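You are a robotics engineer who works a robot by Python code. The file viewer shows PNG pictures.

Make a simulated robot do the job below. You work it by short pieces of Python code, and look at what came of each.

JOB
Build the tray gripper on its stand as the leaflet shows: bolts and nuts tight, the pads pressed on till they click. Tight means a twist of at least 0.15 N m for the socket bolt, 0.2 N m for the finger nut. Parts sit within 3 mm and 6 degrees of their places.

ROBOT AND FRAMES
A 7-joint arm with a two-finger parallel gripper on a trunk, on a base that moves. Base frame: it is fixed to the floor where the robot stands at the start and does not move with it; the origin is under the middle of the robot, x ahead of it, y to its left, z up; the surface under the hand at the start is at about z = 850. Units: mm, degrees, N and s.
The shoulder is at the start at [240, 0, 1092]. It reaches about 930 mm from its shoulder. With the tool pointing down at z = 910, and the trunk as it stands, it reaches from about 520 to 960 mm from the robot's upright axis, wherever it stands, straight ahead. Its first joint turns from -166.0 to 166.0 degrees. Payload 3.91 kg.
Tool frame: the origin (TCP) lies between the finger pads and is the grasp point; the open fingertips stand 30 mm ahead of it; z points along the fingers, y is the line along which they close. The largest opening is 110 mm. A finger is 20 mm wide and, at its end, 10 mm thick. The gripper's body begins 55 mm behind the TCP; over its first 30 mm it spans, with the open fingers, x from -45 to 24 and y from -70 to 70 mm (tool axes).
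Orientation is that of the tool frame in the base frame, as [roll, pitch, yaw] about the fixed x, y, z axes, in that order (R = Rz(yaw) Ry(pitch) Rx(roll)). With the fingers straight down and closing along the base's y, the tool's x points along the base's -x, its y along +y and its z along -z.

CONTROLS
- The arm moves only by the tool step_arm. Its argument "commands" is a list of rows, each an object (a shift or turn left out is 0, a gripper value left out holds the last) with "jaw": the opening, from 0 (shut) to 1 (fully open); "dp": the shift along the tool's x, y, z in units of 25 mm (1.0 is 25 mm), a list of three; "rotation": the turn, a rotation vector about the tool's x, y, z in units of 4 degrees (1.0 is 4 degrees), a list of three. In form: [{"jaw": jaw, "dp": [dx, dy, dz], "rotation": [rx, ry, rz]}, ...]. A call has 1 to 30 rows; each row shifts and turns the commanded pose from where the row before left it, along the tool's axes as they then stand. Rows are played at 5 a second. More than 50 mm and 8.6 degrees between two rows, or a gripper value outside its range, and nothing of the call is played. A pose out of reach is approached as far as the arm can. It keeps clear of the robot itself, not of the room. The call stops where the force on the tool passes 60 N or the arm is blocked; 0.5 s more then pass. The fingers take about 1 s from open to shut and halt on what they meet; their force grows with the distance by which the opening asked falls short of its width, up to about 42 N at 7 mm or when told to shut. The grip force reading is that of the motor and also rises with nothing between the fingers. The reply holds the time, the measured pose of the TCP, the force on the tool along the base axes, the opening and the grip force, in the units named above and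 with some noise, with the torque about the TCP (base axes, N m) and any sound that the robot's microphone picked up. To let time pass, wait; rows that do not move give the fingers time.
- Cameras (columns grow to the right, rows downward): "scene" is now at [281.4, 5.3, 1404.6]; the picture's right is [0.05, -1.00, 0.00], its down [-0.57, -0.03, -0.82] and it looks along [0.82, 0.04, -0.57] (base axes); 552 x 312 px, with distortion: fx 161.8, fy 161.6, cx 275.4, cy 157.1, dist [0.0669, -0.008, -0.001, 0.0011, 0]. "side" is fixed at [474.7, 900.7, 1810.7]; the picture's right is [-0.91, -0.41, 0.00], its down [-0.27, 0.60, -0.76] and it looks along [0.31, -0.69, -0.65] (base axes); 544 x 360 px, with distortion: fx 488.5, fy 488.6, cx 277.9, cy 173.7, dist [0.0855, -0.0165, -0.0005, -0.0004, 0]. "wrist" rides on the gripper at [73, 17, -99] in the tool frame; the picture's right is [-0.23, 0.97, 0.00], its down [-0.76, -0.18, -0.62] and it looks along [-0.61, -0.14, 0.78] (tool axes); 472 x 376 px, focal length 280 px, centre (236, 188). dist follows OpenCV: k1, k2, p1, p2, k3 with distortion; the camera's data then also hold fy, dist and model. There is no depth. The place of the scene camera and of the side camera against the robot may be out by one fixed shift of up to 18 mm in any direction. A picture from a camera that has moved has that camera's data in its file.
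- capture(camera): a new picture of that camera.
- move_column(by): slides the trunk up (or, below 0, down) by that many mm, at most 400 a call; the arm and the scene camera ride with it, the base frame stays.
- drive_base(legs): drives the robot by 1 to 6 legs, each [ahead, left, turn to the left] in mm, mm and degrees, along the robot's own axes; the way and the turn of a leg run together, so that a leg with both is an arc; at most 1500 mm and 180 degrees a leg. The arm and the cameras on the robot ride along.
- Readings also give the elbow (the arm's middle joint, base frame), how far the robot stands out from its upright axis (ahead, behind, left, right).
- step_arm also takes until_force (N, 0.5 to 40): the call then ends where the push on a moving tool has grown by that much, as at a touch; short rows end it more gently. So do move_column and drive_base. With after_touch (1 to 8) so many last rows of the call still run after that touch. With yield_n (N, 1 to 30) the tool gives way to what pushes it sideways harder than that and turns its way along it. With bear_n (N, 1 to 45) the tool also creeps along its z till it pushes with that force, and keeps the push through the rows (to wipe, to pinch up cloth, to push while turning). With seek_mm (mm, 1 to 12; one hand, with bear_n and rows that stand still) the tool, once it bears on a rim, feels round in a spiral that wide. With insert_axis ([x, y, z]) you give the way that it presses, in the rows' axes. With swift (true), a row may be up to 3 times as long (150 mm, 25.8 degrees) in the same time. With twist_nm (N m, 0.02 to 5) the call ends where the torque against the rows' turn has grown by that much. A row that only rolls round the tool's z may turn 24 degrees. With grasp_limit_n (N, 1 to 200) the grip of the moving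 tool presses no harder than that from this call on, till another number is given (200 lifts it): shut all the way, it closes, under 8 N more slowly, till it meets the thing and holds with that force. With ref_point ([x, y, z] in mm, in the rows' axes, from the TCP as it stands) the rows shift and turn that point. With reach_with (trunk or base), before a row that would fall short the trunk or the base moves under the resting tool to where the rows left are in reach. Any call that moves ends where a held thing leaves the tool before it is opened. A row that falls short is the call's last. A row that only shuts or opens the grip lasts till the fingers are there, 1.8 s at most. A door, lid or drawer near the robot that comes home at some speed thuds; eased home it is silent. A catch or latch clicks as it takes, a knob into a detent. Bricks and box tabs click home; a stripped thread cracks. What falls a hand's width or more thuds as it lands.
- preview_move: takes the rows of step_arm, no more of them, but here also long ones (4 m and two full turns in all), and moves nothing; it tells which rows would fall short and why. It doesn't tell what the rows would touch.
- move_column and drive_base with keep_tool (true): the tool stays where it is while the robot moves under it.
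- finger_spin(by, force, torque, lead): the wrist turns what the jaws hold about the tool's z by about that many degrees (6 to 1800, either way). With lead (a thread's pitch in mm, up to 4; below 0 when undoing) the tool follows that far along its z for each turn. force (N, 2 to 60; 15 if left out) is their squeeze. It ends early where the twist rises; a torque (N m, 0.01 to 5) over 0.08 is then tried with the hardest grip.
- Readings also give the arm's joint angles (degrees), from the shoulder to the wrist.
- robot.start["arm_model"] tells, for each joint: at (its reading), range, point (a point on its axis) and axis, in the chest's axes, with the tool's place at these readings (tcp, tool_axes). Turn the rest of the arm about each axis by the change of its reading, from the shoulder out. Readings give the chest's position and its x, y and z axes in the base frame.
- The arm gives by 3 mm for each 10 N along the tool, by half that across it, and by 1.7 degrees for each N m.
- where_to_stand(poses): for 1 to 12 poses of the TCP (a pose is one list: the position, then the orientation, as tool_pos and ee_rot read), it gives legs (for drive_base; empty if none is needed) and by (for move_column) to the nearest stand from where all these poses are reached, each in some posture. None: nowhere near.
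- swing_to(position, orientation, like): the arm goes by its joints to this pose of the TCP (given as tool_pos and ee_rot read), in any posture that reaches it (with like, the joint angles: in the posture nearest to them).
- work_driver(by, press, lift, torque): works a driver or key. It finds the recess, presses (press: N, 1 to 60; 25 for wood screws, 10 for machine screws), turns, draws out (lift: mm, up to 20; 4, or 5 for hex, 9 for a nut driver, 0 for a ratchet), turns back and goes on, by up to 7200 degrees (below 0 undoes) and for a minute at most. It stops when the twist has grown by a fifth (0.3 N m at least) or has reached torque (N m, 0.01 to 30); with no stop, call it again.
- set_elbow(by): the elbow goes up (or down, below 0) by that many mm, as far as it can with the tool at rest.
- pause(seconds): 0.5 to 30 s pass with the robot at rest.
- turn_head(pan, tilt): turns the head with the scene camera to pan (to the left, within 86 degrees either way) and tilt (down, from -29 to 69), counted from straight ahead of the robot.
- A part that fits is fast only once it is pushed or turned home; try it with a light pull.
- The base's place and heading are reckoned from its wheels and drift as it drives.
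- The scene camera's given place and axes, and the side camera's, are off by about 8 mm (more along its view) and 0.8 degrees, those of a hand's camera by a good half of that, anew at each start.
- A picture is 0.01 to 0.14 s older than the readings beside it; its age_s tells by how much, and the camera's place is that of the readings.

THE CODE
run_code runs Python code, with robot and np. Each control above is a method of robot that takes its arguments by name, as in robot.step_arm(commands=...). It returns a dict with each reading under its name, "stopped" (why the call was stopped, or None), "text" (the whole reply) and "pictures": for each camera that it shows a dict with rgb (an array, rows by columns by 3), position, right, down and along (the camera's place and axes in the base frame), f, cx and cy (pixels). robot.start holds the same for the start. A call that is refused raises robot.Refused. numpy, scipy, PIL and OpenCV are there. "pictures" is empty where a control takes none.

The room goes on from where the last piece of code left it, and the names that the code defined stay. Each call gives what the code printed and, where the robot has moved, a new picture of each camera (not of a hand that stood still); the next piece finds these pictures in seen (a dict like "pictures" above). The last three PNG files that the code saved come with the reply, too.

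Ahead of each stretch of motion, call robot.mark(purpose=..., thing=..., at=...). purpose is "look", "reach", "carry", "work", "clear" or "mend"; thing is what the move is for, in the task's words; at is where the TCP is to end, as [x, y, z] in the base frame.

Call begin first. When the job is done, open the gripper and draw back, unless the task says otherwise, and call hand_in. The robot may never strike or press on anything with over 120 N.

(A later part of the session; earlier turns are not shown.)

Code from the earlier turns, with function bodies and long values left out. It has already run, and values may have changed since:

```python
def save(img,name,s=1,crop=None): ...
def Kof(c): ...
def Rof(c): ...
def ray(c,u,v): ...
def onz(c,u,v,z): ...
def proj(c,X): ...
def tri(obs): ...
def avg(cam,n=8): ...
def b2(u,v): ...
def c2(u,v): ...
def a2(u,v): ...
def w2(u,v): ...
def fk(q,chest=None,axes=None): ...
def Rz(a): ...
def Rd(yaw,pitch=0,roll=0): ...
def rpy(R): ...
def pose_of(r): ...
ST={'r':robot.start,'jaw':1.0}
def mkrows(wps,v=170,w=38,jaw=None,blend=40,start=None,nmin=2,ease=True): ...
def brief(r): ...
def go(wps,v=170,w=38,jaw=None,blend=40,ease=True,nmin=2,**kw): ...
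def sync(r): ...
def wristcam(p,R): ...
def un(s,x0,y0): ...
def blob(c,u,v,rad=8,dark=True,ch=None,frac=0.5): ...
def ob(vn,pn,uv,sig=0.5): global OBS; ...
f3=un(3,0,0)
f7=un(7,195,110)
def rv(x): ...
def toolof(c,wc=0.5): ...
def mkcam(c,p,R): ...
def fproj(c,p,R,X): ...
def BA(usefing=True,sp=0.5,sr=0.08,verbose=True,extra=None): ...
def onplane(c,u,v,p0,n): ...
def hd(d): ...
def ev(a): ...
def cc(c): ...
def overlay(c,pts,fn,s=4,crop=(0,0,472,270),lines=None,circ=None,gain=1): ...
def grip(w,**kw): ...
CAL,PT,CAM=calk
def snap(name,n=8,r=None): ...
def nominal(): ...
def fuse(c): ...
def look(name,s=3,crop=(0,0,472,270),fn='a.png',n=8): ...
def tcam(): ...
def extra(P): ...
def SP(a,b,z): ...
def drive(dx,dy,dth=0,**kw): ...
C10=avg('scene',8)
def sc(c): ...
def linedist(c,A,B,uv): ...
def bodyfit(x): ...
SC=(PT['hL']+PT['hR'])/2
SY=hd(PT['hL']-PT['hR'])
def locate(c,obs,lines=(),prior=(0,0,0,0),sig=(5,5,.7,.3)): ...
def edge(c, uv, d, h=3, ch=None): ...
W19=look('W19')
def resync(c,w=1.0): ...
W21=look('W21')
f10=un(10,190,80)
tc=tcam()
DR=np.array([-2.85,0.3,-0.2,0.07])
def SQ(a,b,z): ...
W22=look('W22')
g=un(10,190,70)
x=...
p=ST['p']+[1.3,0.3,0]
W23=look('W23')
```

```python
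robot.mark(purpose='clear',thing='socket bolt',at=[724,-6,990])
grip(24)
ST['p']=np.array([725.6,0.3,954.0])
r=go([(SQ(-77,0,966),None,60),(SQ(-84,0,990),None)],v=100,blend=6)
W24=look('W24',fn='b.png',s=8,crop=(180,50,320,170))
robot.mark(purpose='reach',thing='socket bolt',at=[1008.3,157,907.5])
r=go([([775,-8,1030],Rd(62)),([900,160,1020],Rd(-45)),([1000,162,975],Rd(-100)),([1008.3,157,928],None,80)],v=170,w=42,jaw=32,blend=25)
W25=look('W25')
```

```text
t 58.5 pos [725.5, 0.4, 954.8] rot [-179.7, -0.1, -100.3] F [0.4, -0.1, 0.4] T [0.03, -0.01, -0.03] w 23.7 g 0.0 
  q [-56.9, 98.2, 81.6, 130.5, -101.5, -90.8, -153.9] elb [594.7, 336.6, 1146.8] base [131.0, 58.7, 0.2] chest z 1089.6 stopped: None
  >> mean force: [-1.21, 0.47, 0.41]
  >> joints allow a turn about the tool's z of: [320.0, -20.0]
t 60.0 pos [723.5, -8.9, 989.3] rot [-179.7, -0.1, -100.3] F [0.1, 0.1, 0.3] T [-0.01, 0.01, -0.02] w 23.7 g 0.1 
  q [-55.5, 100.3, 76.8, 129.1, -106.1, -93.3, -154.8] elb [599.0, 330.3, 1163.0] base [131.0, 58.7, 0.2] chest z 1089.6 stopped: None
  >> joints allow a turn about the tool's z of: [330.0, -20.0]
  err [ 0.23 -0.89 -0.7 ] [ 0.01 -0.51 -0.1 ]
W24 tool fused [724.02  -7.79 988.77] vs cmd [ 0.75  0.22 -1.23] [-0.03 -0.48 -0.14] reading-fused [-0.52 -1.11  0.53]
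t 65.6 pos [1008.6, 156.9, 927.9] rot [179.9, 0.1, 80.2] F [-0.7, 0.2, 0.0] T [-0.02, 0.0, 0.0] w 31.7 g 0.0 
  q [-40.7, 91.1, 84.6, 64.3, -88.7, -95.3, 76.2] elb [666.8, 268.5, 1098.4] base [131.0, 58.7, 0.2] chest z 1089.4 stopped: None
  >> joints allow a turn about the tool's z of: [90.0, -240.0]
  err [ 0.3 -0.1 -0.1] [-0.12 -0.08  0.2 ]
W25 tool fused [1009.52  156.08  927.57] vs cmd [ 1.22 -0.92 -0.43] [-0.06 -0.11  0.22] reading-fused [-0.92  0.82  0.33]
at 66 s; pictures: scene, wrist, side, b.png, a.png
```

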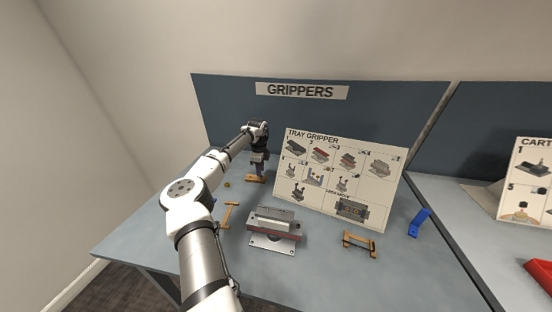

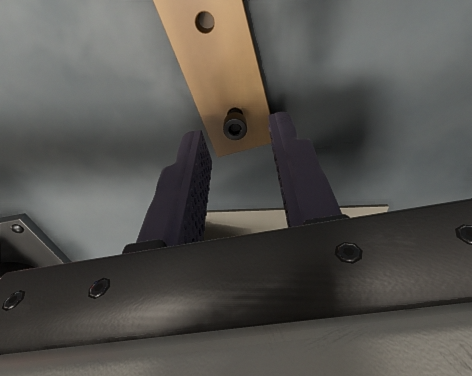

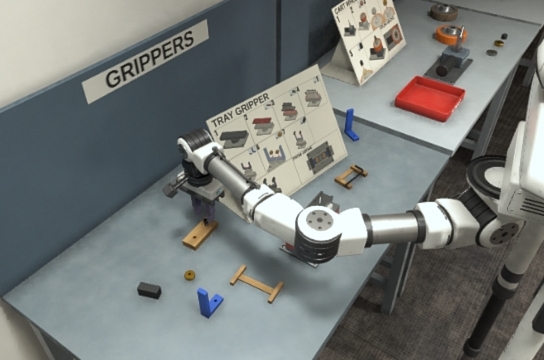

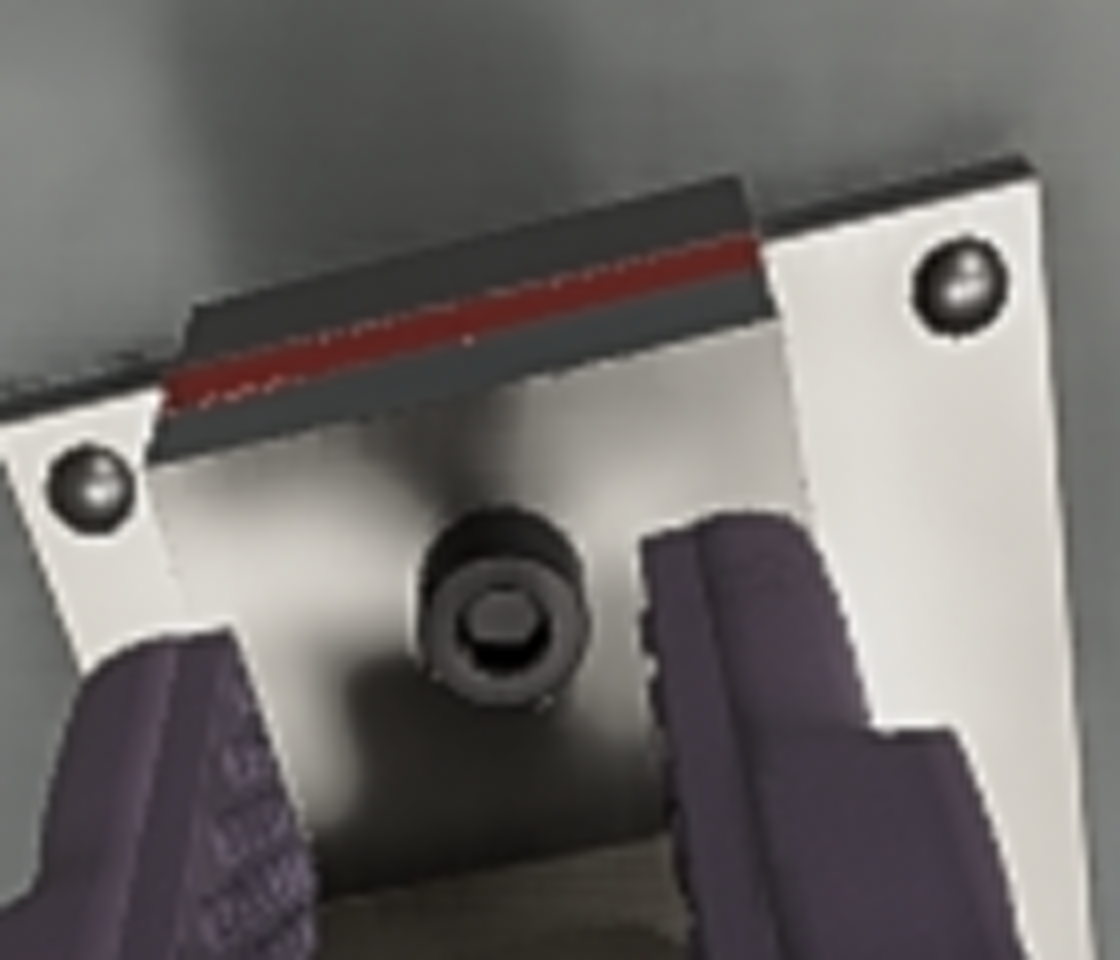

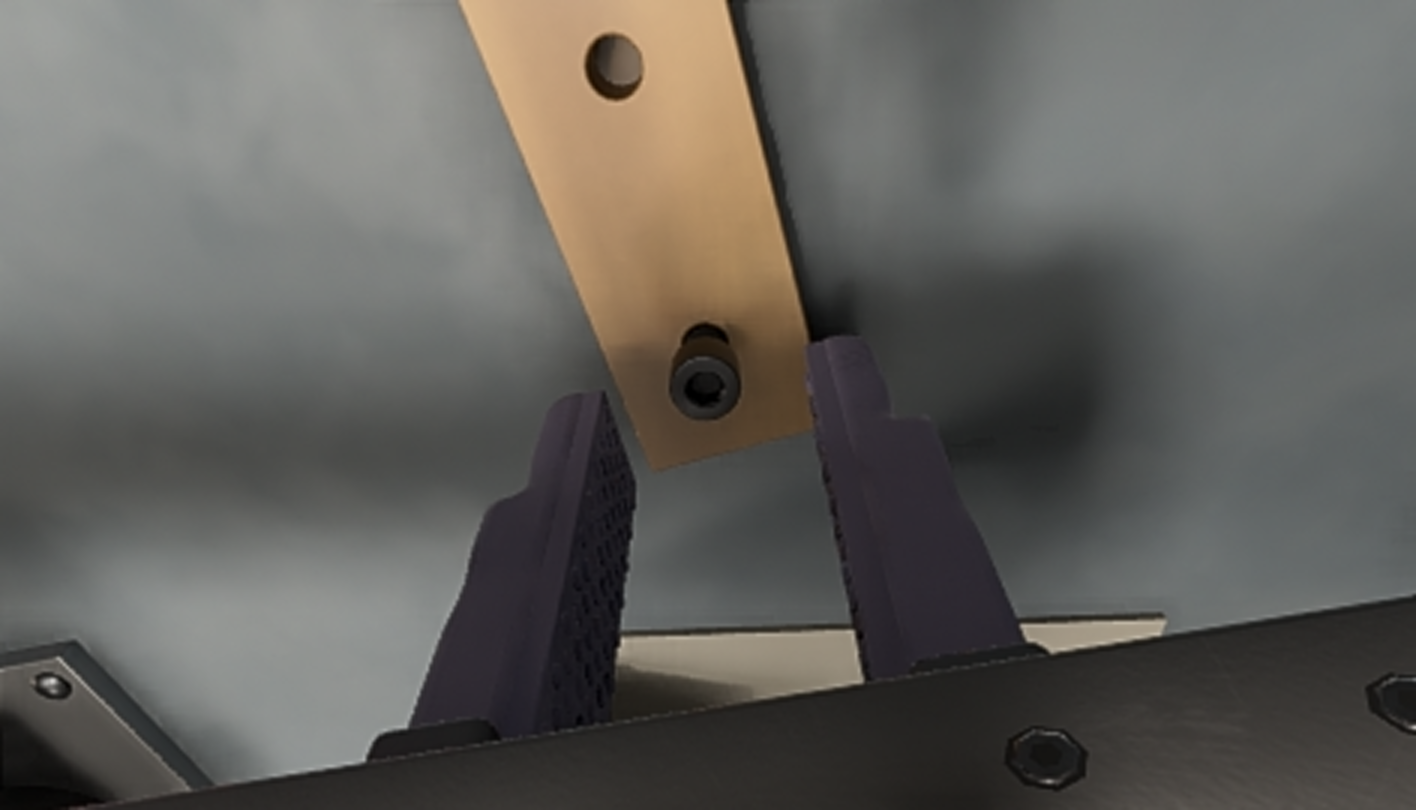

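```python
b=onz(W25,*f3(705,388),885.7);print(b,b-W25['p'],'hole',onz(W25,*f3(614.5,66),866.5))
g=un(8,180,50);print('bolt1 top',onz(W24,*g(504,632),932.5),SQ(-76,0,0))
d=b-W25['p'];p=ST['p']+[d[0],d[1],d[2]+21.5]
r=go([(p,None)],v=50)
grip(0)
robot.mark(purpose='carry',thing='socket bolt',at=[751.4,149.5,954])
r=go([(p+[0,0,28],None,50),([960,175,990],None),(SQ(88,0,1000),Rd(SY-180)),(SQ(76,0,978),None,45)],v=170,blend=14)
W26=look('W26')
overlay(W26,None,'c.png',10,(190,70,290,170),gain=1.5)
```

```text
[1007.9   156.58  885.7 ] [ -1.62   0.49 -41.87] hole [1013.11  206.56  866.5 ]
bolt1 top [724.45  -0.28 932.5 ] [724.67  -0.13   0.  ]
t 67.1 pos [1007.2, 158.3, 910.0] rot [179.9, 0.0, 80.5] F [0.1, -0.1, 1.0] T [-0.01, -0.01, 0.02] w 31.7 g 0.0 
  q [-41.4, 89.5, 85.8, 65.5, -87.8, -93.5, 75.8] elb [666.3, 269.1, 1092.5] base [131.0, 58.7, 0.2] chest z 1092.9 stopped: None
  >> joints allow a turn about the tool's z of: [90.0, -250.0]
  err [0.52 0.81 2.37] [-0.02 -0.1   0.5 ]
t 67.8 pos [1007.2, 158.3, 909.9] rot [179.8, 0.1, 80.3] F [-0.4, 0.1, 0.1] T [0.01, -0.02, -0.02] w 12.0 g 42.1 
  q [-41.4, 89.5, 85.8, 65.5, -87.8, -93.5, 75.8] elb [666.3, 269.1, 1092.5] base [131.0, 58.7, 0.2] chest z 1092.9 stopped: None
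  >> mean force: [-0.39, 0.03, -0.31]
  >> joints allow a turn about the tool's z of: [90.0, -250.0]
t 71.3 pos [751.9, 147.5, 977.8] rot [179.9, -0.1, 79.9] F [-0.2, 0.2, -1.0] T [0.0, 0.0, 0.01] w 12.0 g 42.3 
  q [-75.5, 94.9, 78.3, 124.0, -100.6, -96.8, 50.6] elb [492.8, 397.0, 1133.4] base [131.0, 58.7, 0.2] chest z 1095.3 stopped: None
  >> joints allow a turn about the tool's z of: [120.0, -200.0]
  err [ 0.64 -2.02 -0.2 ] [ 0.08 -0.12  0.04]
W26 tool fused [752.22 147.29 977.94] vs cmd [ 0.96 -2.23 -0.06] [ 0.02 -0.13  0.05] reading-fused [-0.32  0.21 -0.14]
at 71 s; pictures: scene, wrist, side, a.png, c.png
```

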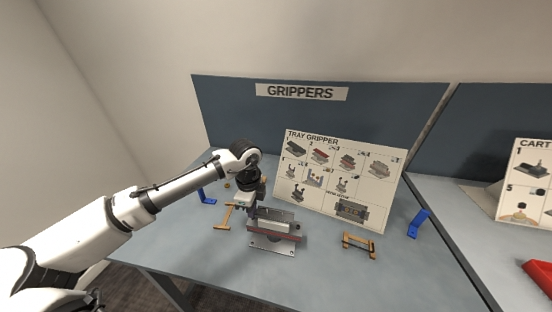

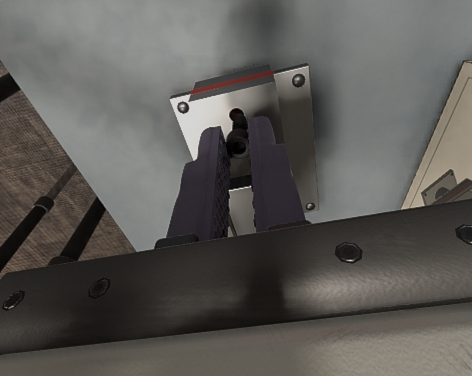

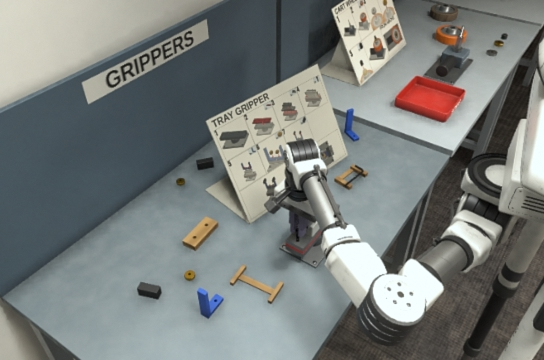

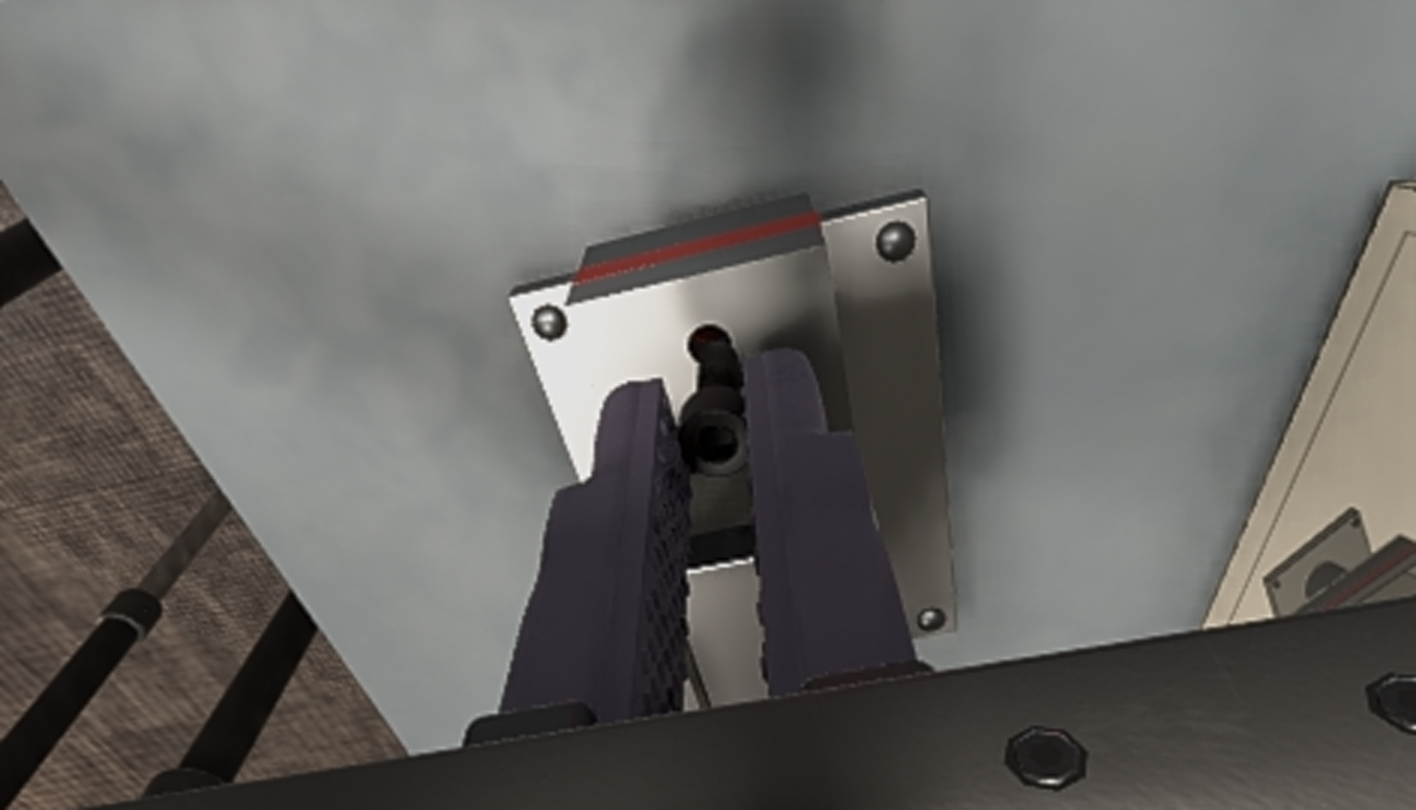

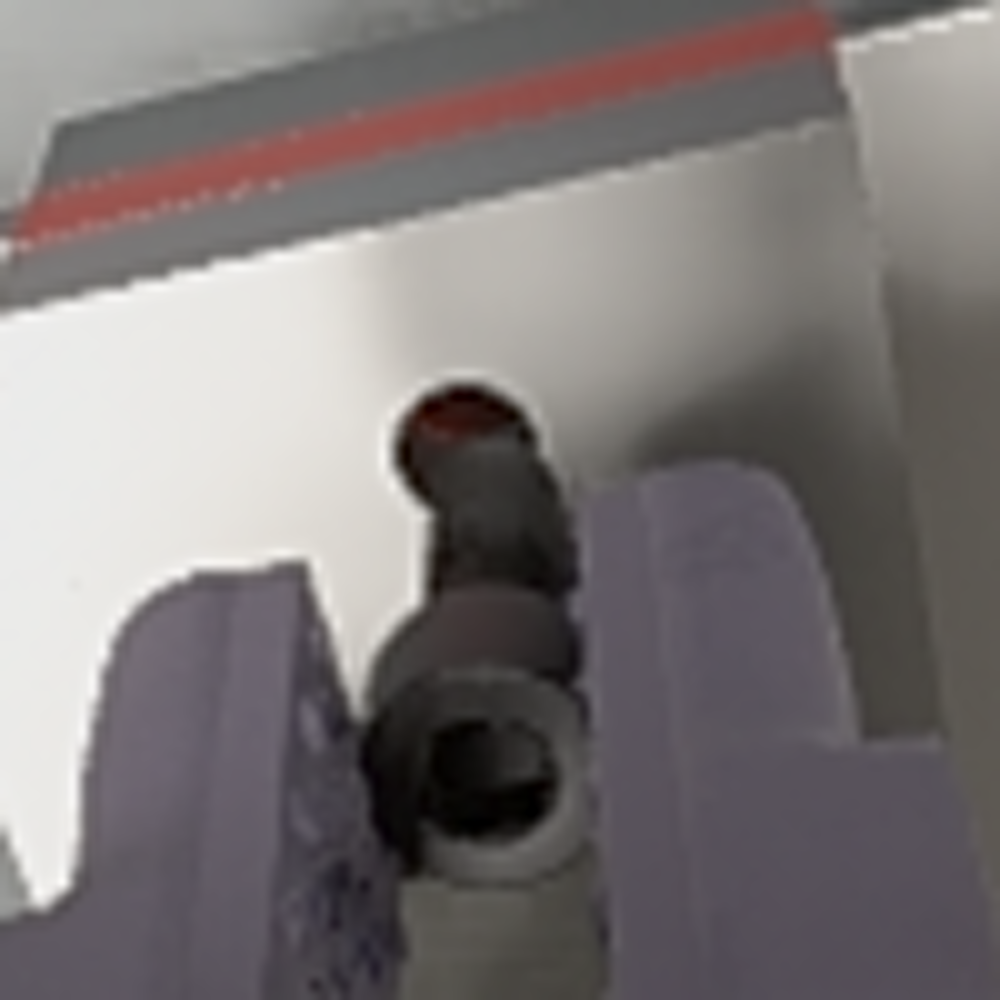

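```python
g=un(10,190,70)
h=W26['R'].T@(onz(W26,*g(465,449),917.8)-W26['p']);t=onz(tc,*g(497,497),55);hd_=onz(tc,*g(487,777),23.3);print(h,t,hd_)
d=W26['R']@np.r_[(h-t)[:2]*.85,0];print(d)
p=ST['p']+[d[0],d[1],0]
r=go([(p-[0,0,2],None),(p-[0,0,28],None)],v=16,blend=1,until_force=6)
W27=look('W27')
overlay(W27,None,'c.png',10,(190,80,290,180),gain=1.5)
```

```text
[ 0.33 -0.96 60.14] [-0.75  0.69 55.  ] [-0.68 -0.11 23.3 ]
[-1.22  1.15 -0.  ]
t 73.9 pos [751.2, 149.4, 956.6] rot [179.8, -0.1, 79.9] F [0.3, -0.2, 0.4] T [0.0, -0.06, 0.01] w 12.0 g 42.6 
  q [-75.9, 93.0, 80.7, 124.9, -97.7, -95.7, 50.7] elb [492.0, 400.7, 1115.0] base [133.3, 57.1, 0.3] chest z 1095.3 stopped: stopped in row 10: the force on the tool changed by as much as was asked; the commanded pose now lies on the row's line, as far along as the tool got
  >> joints allow a turn about the tool's z of: [120.0, -220.0]
  >> stopped in row 10: the force on the tool changed by as much as was asked; the commanded pose now lies on the row's line, as far along as the tool got
  err [ 1.16 -1.28  6.6 ] [ 0.06 -0.21  0.04]
W27 tool fused [751.26 149.08 956.11] vs cmd [ 0.06 -0.32 -0.49] [-0.1  -0.05 -0.04] reading-fused [-0.06  0.32  0.49]
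at 74 s; pictures: scene, wrist, side, a.png, c.png
```

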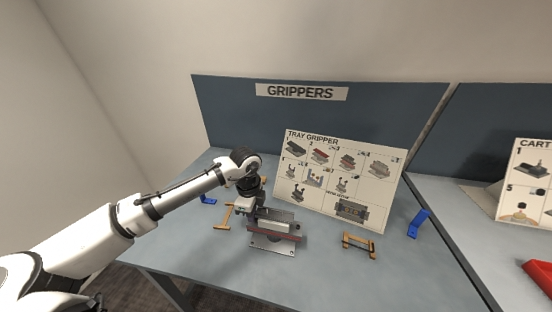

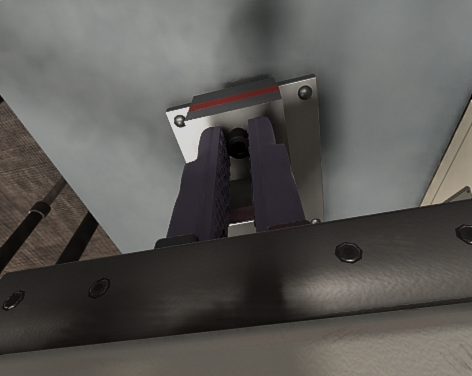

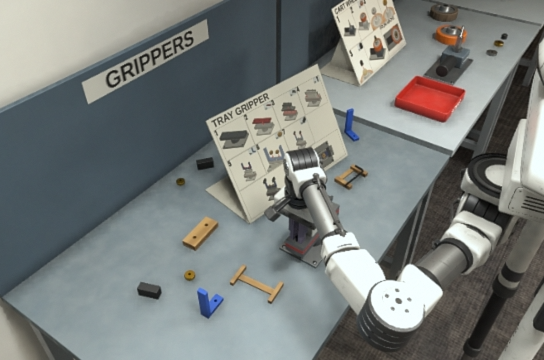

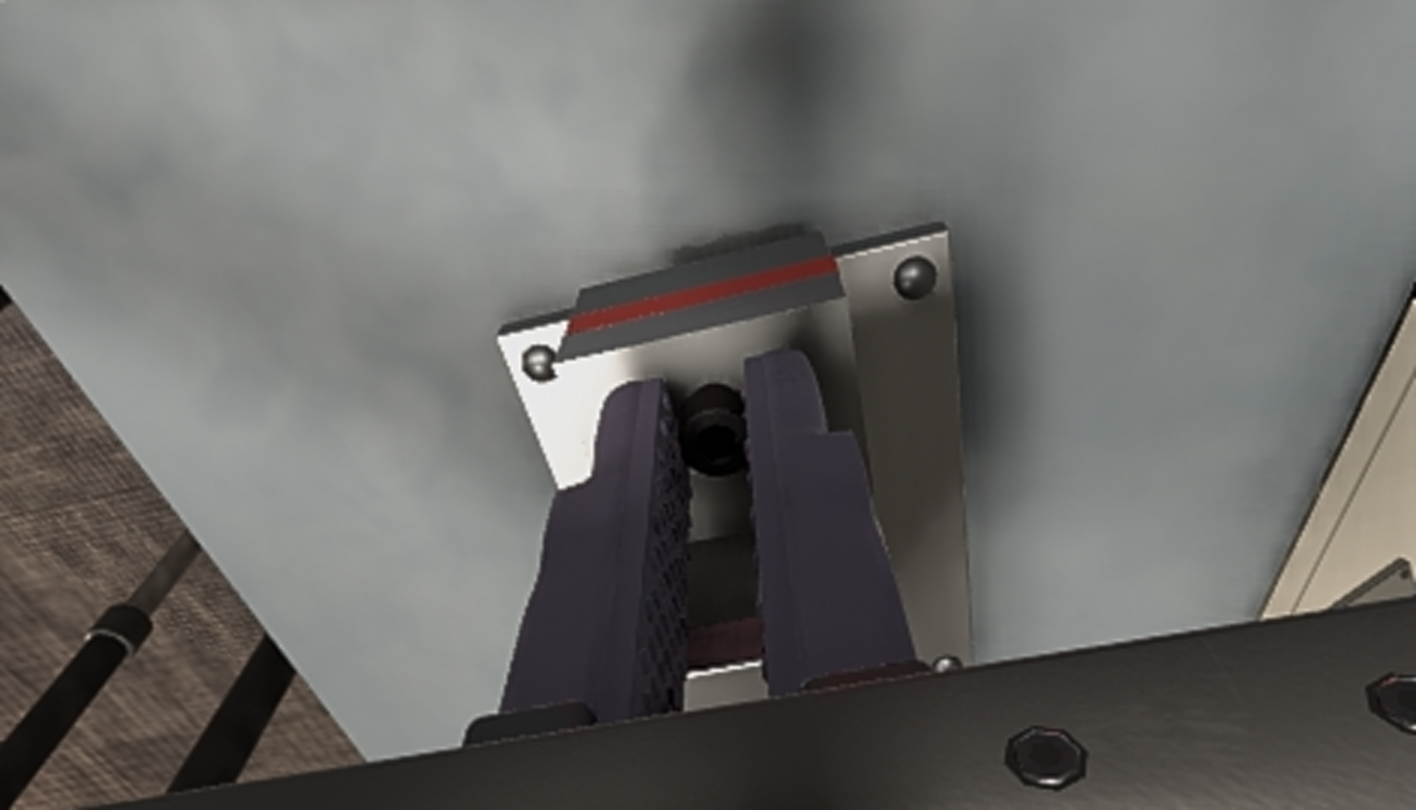

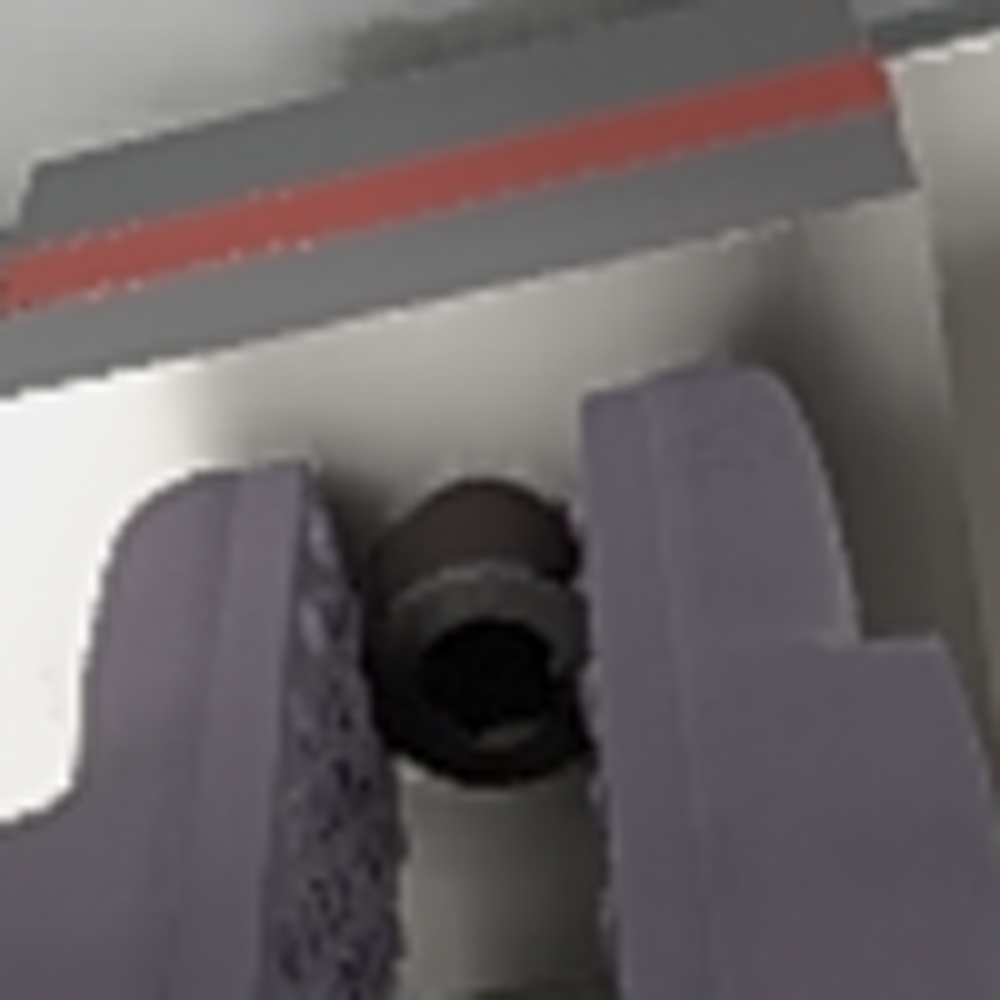

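```python
f5=un(5,210,130);Cc=sc(C10);Cc['position']=Cc['position']+np.array([2.5,1.5,0])
print('tip',tri([(CAM['W0'],*w2(703,257)),(CAM['C3'],*f7(850,671)),(Cc,*f5(790,787))]))
print('bend',tri([(CAM['W0'],*w2(478,237)),(Cc,*f5(1006,876)),(CAM['S0'],*a2(1010,697))]))
print('short end',tri([(CAM['W0'],*w2(459,306)),(Cc,*f5(988,803)),(CAM['S0'],*a2(961,666))]))
for p in [(470,207),(502,207),(436,324),(468,327),(660,223),(697,224),(613,339),(645,342),(480,290),(620,300)]: print(onz(CAM['W0'],*w2(*p),865))
for be in (25,30,40):
    wps=[(SQ(82,0,1035),None),([725,-60,1035],Rd(-105,-10)),([700,-222,950],Rd(-109,-be)),([700,-215,888],None)]
    rows,_=mkrows(wps,v=200);print(be,len(rows),robot.preview_move(commands=rows)['text'])
```

```text
tip (array([ 725.92, -147.01,  868.01]), [array([-0.06, -0.29]), array([-0.1 , -0.05]), array([ 0.12, -0.12])])
bend (array([ 699.25, -233.75,  865.34]), [array([-0.24,  0.47]), array([-0.24,  0.67]), array([-0.09, -0.25])])
short end (array([ 728.09, -243.91,  866.6 ]), [array([ 0.06, -0.08]), array([0.13, 0.08]), array([-0.08, -0.01])])
[ 684.74 -235.1   865.  ]
[ 687.6  -222.94  865.  ]
[ 736.   -254.19  865.  ]
[ 740.58 -241.24  865.  ]
[ 708.85 -162.84  865.  ]
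[ 712.63 -148.63  865.  ]
[ 760.75 -181.85  865.  ]
[ 765.43 -168.62  865.  ]
[ 723.51 -234.68  865.  ]
[ 741.59 -178.69  865.  ]
25 16 every row is in reach
30 16 every row is in reach
40 16 every row is in reach
at 74 s; pictures: scene, wrist, side
```

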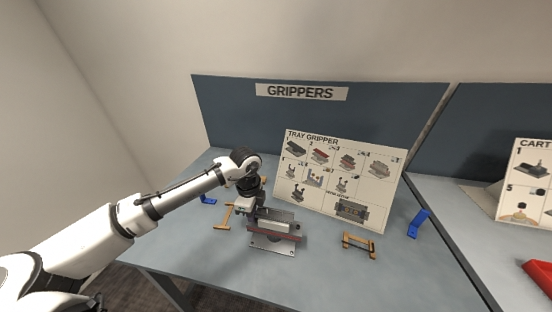

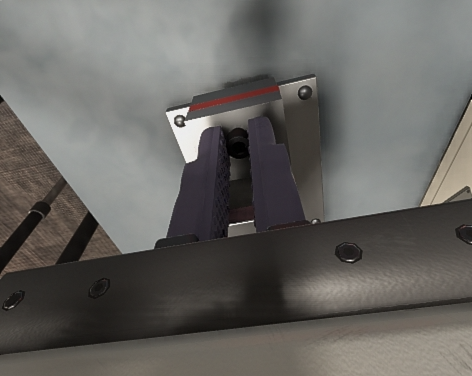

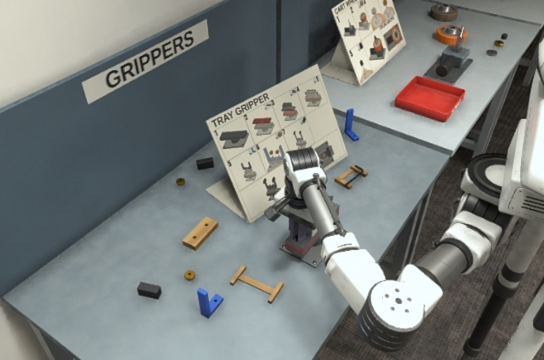

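```python
robot.mark(purpose='clear',thing='socket bolt',at=[752,156,1035])
r=grip(24);ST['p'],ST['R']=pose_of(r)
r=go([(SQ(77,0,968),None,60),(SQ(83,0,1000),None)],v=100,blend=6)
W28=look('W28',fn='b.png',s=8,crop=(180,50,320,170))
resync(W28,.7)
robot.mark(purpose='reach',thing='hex key',at=[703,-211,886])
r=go([(SQ(70,0,1042),None),([725,-50,1042],Rd(-105,-10)),([704,-207,965],Rd(-107.5,-30)),([704,-207,930],None,70)],v=170,blend=20,jaw=22)
W29=look('W29')
```

```text
t 74.6 pos [751.4, 150.1, 955.1] rot [179.8, -0.1, 79.9] F [0.5, 0.1, -0.1] T [-0.01, -0.01, -0.01] w 23.9 g 0.1 
  q [-76.2, 92.9, 80.7, 125.0, -97.6, -95.7, 50.8] elb [489.1, 399.8, 1118.7] base [133.3, 57.2, 0.3] chest z 1095.3 stopped: None
  >> mean force: [1.37, -0.81, 0.37]
  >> joints allow a turn about the tool's z of: [120.0, -220.0]
t 76.0 pos [750.4, 156.4, 1000.3] rot [179.8, -0.1, 79.9] F [-0.4, -0.2, -0.1] T [0.0, 0.0, 0.02] w 23.9 g 0.1 
  q [-76.1, 95.4, 74.9, 122.8, -102.7, -99.4, 51.7] elb [489.3, 399.7, 1135.9] base [133.4, 57.1, 0.3] chest z 1095.3 stopped: None
  >> joints allow a turn about the tool's z of: [120.0, -160.0]
  err [-2.08 -0.02  0.3 ] [0. 0. 0.]
W28 tool fused [ 750.52  155.57 1000.32] vs cmd [-1.97 -0.84  0.32] [-0.06 -0.02  0.01] reading-fused [-0.12  0.83 -0.02]
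t 79.8 pos [704.5, -208.0, 930.0] rot [179.8, -30.2, 72.7] F [0.4, -0.6, 0.4] T [0.01, 0.03, -0.01] w 21.1 g 0.0 
  q [-2.0, 110.3, 103.3, 109.5, -103.0, -101.5, 4.9] elb [711.3, 38.8, 1210.8] base [133.4, 57.1, 0.3] chest z 1095.3 stopped: None
  >> joints allow a turn about the tool's z of: [170.0, -180.0]
  err [ 0.5 -1.   0. ] [ 0.14 -0.22  0.1 ]
W29 tool fused [ 703.56 -208.66  928.75] vs cmd [-0.44 -1.66 -1.25] [ 0.18 -0.15  0.1 ] reading-fused [0.94 0.66 1.25]
at 80 s; pictures: scene, wrist, side, b.png, a.png
```

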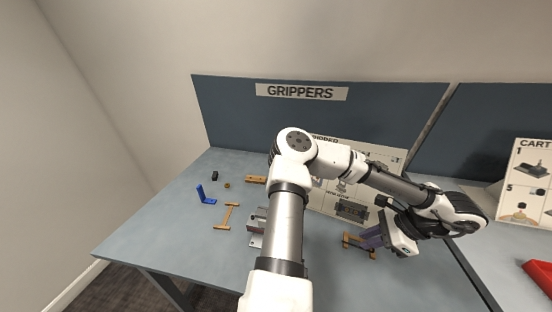

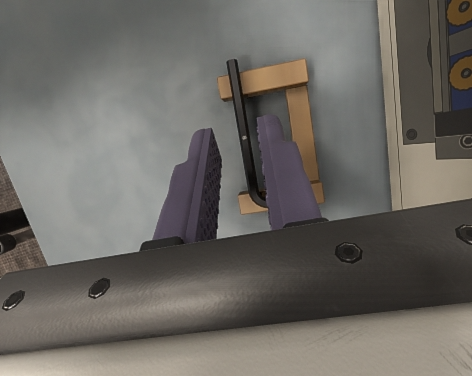

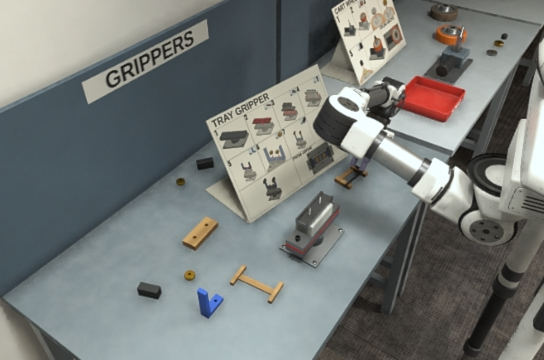

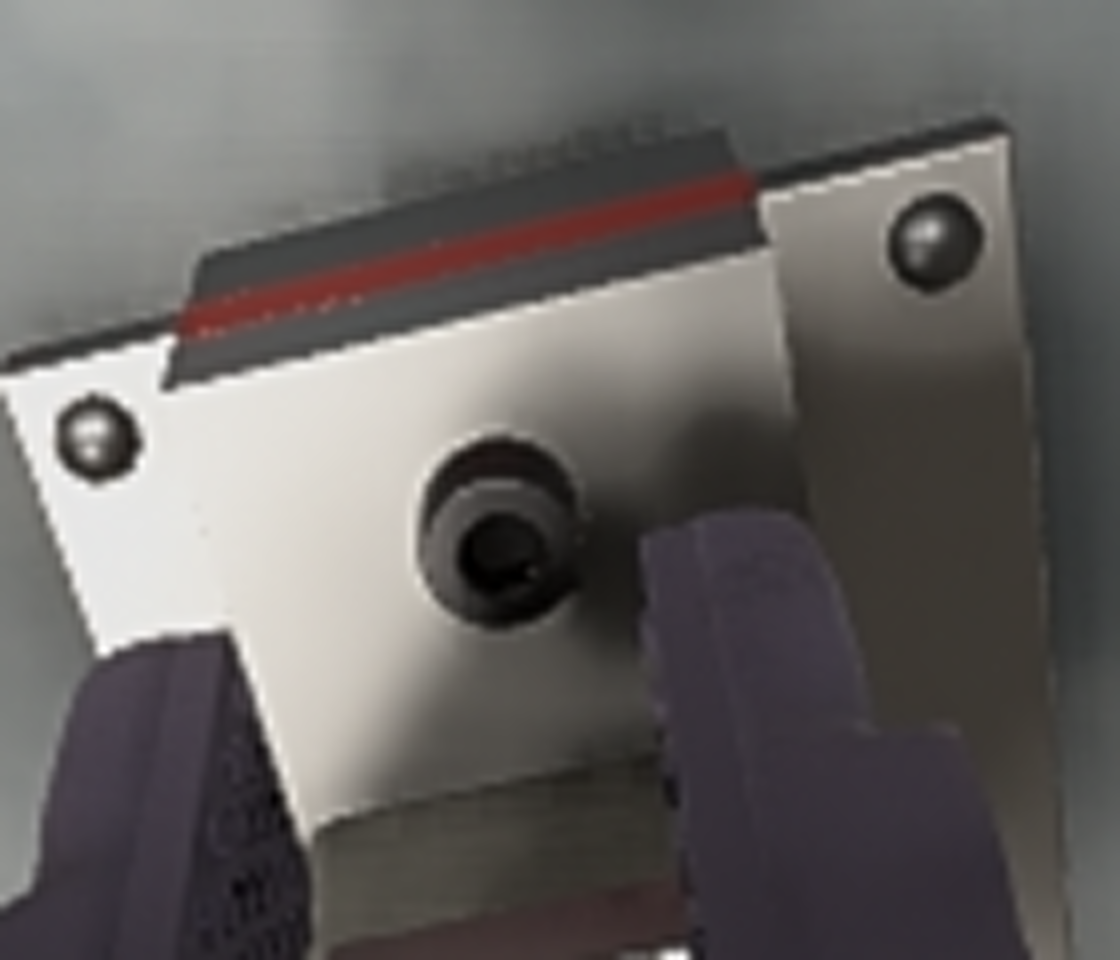

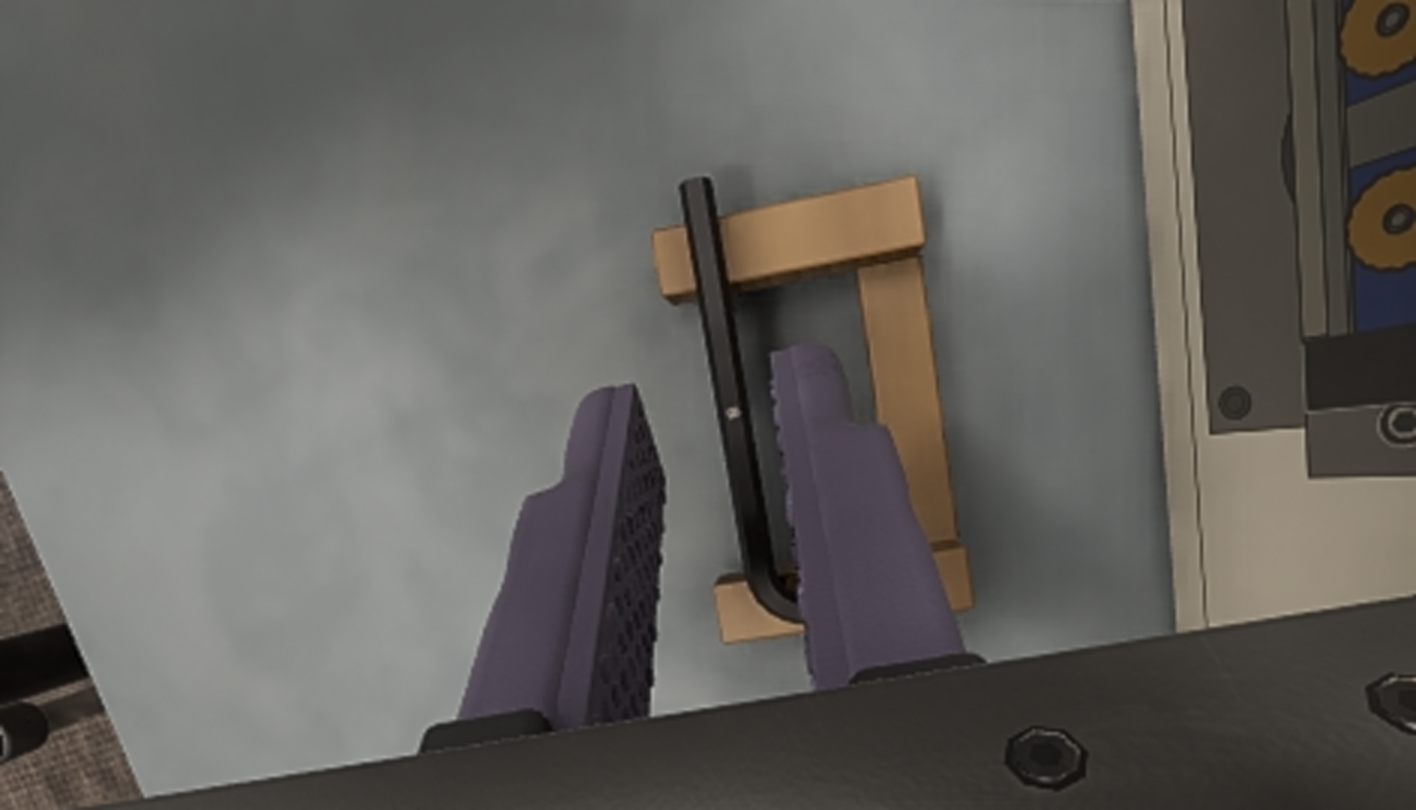

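```python
Wm=dict(CAM['W0']);Wm['position']=Wm['position']+DR[:3]
print('dot',tri([(Wm,*w2(587,250)),(W29,*f3(733,412))]),'tip',tri([(Wm,*w2(703,257)),(W29,*f3(695,180))]))
for z in (866.5,868.5):
    a=onz(W29,*f3(695.5,182),z);b=onz(W29,*f3(756,550),z);print(z,a,b,hd(a-b),onz(W29,*f3(800,621),z),onz(W29,*f3(873,400),z-8))
g=un(8,180,50);print('bolt2 top',onz(W28,*g(500,553),932.7),SQ(76,0,0))
overlay(W29,None,'a.png',7,(205,45,335,225),gain=2)
```

```text
dot (array([ 709.11, -192.29,  869.04]), [array([-0.24,  0.09]), array([-0.41, -0.45])]) tip (array([ 724.53, -146.86,  866.3 ]), [array([-0.5 ,  0.04]), array([-0.65, -1.12])])
866.5 [ 724.46 -148.08  866.5 ] [ 699.31 -220.83  866.5 ] 70.92952846458796 [ 700.38 -239.14  866.5 ] [ 736.44 -204.55  858.5 ]
868.5 [ 724.42 -148.69  868.5 ] [ 699.55 -220.64  868.5 ] 70.92952846458793 [ 700.6  -238.74  868.5 ] [ 736.27 -204.54  860.5 ]
bolt2 top [750.96 148.93 932.7 ] [751.26 149.52   0.  ]
at 80 s; pictures: a.png
```

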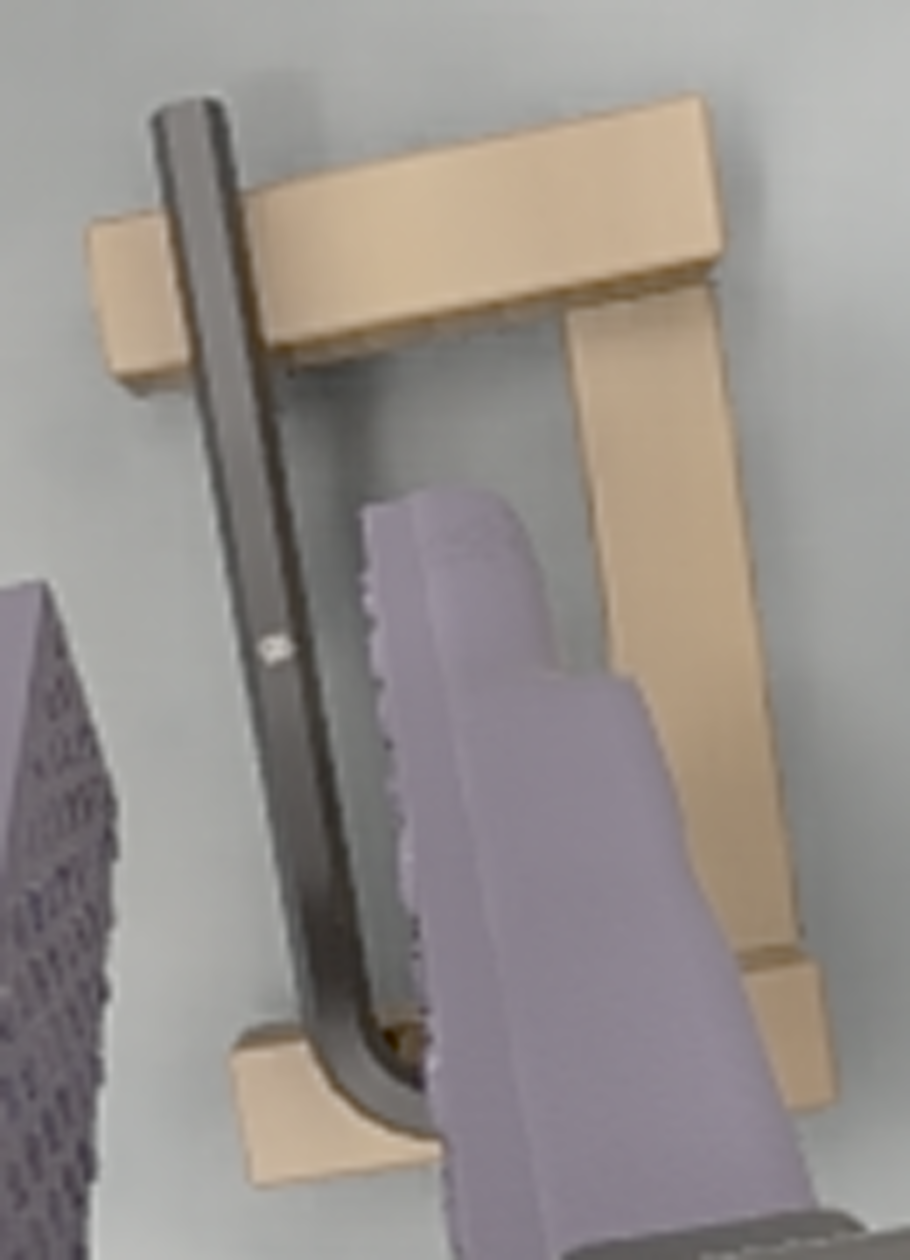

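```python
KT=np.array([724.6,-147.6,866]);KH=70.9
RK=Rd(KH-180,-30);KG=KT-58*ev(KH)-22.5*RK[:,2];print(KG)
resync(W29,.8)
r=go([(KG+[0,0,15],RK),(KG,None,45)],v=70,blend=6)
grip(0)
W30=look('W30',fn='b.png')
KEYPOSE=(W30['p'].copy(),W30['R'].copy())
robot.mark(purpose='carry',thing='hex key',at=[995,212,925])
r=go([(KG+[0,0,60],None)],v=100)
W31=look('W31')
```

```text
[ 701.94 -213.04  885.49]
t 81.5 pos [702.4, -212.9, 887.5] rot [179.8, -29.8, 71.0] F [-0.2, 0.2, 0.0] T [0.01, 0.04, -0.03] w 21.1 g 0.1 
  q [-0.4, 106.9, 107.2, 109.6, -98.5, -98.3, 4.4] elb [720.1, 29.2, 1188.5] base [133.4, 57.1, 0.3] chest z 1095.1 stopped: None
  >> joints allow a turn about the tool's z of: [160.0, -180.0]
  err [0.46 0.14 2.01] [-0.25 -0.1   0.  ]
t 82.2 pos [702.6, -211.5, 886.7] rot [179.8, -29.8, 71.0] F [0.7, 0.4, 1.5] T [-0.03, -0.01, -0.03] w 5.8 g 41.5 
  q [-0.5, 106.9, 107.2, 109.6, -98.6, -98.3, 4.5] elb [718.4, 29.7, 1189.1] base [133.4, 57.1, 0.3] chest z 1095.1 stopped: None
  >> mean force: [-0.07, 0.35, 0.45]
  >> joints allow a turn about the tool's z of: [160.0, -180.0]
W30 tool fused [ 702.52 -211.84  886.18] vs cmd [0.58 1.2  0.69] [-0.27 -0.11 -0.01] reading-fused [0.08 0.34 0.52]
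t 83.6 pos [702.5, -210.4, 946.1] rot [179.8, -29.7, 71.0] F [-0.3, -0.1, -0.1] T [0.01, -0.02, -0.01] w 5.8 g 41.8 
  q [-2.5, 111.7, 101.4, 109.7, -103.8, -102.2, 6.8] elb [708.7, 42.0, 1222.3] base [133.4, 57.1, 0.3] chest z 1095.7 stopped: None
  >> joints allow a turn about the tool's z of: [160.0, -180.0]
  err [0.56 2.64 0.61] [-0.34 -0.07  0.  ]
W31 tool fused [ 702.66 -210.97  946.21] vs cmd [0.72 2.07 0.72] [-0.27 -0.14 -0.05] reading-fused [-0.16  0.57 -0.11]
at 84 s; pictures: scene, wrist, side, b.png, a.png
```

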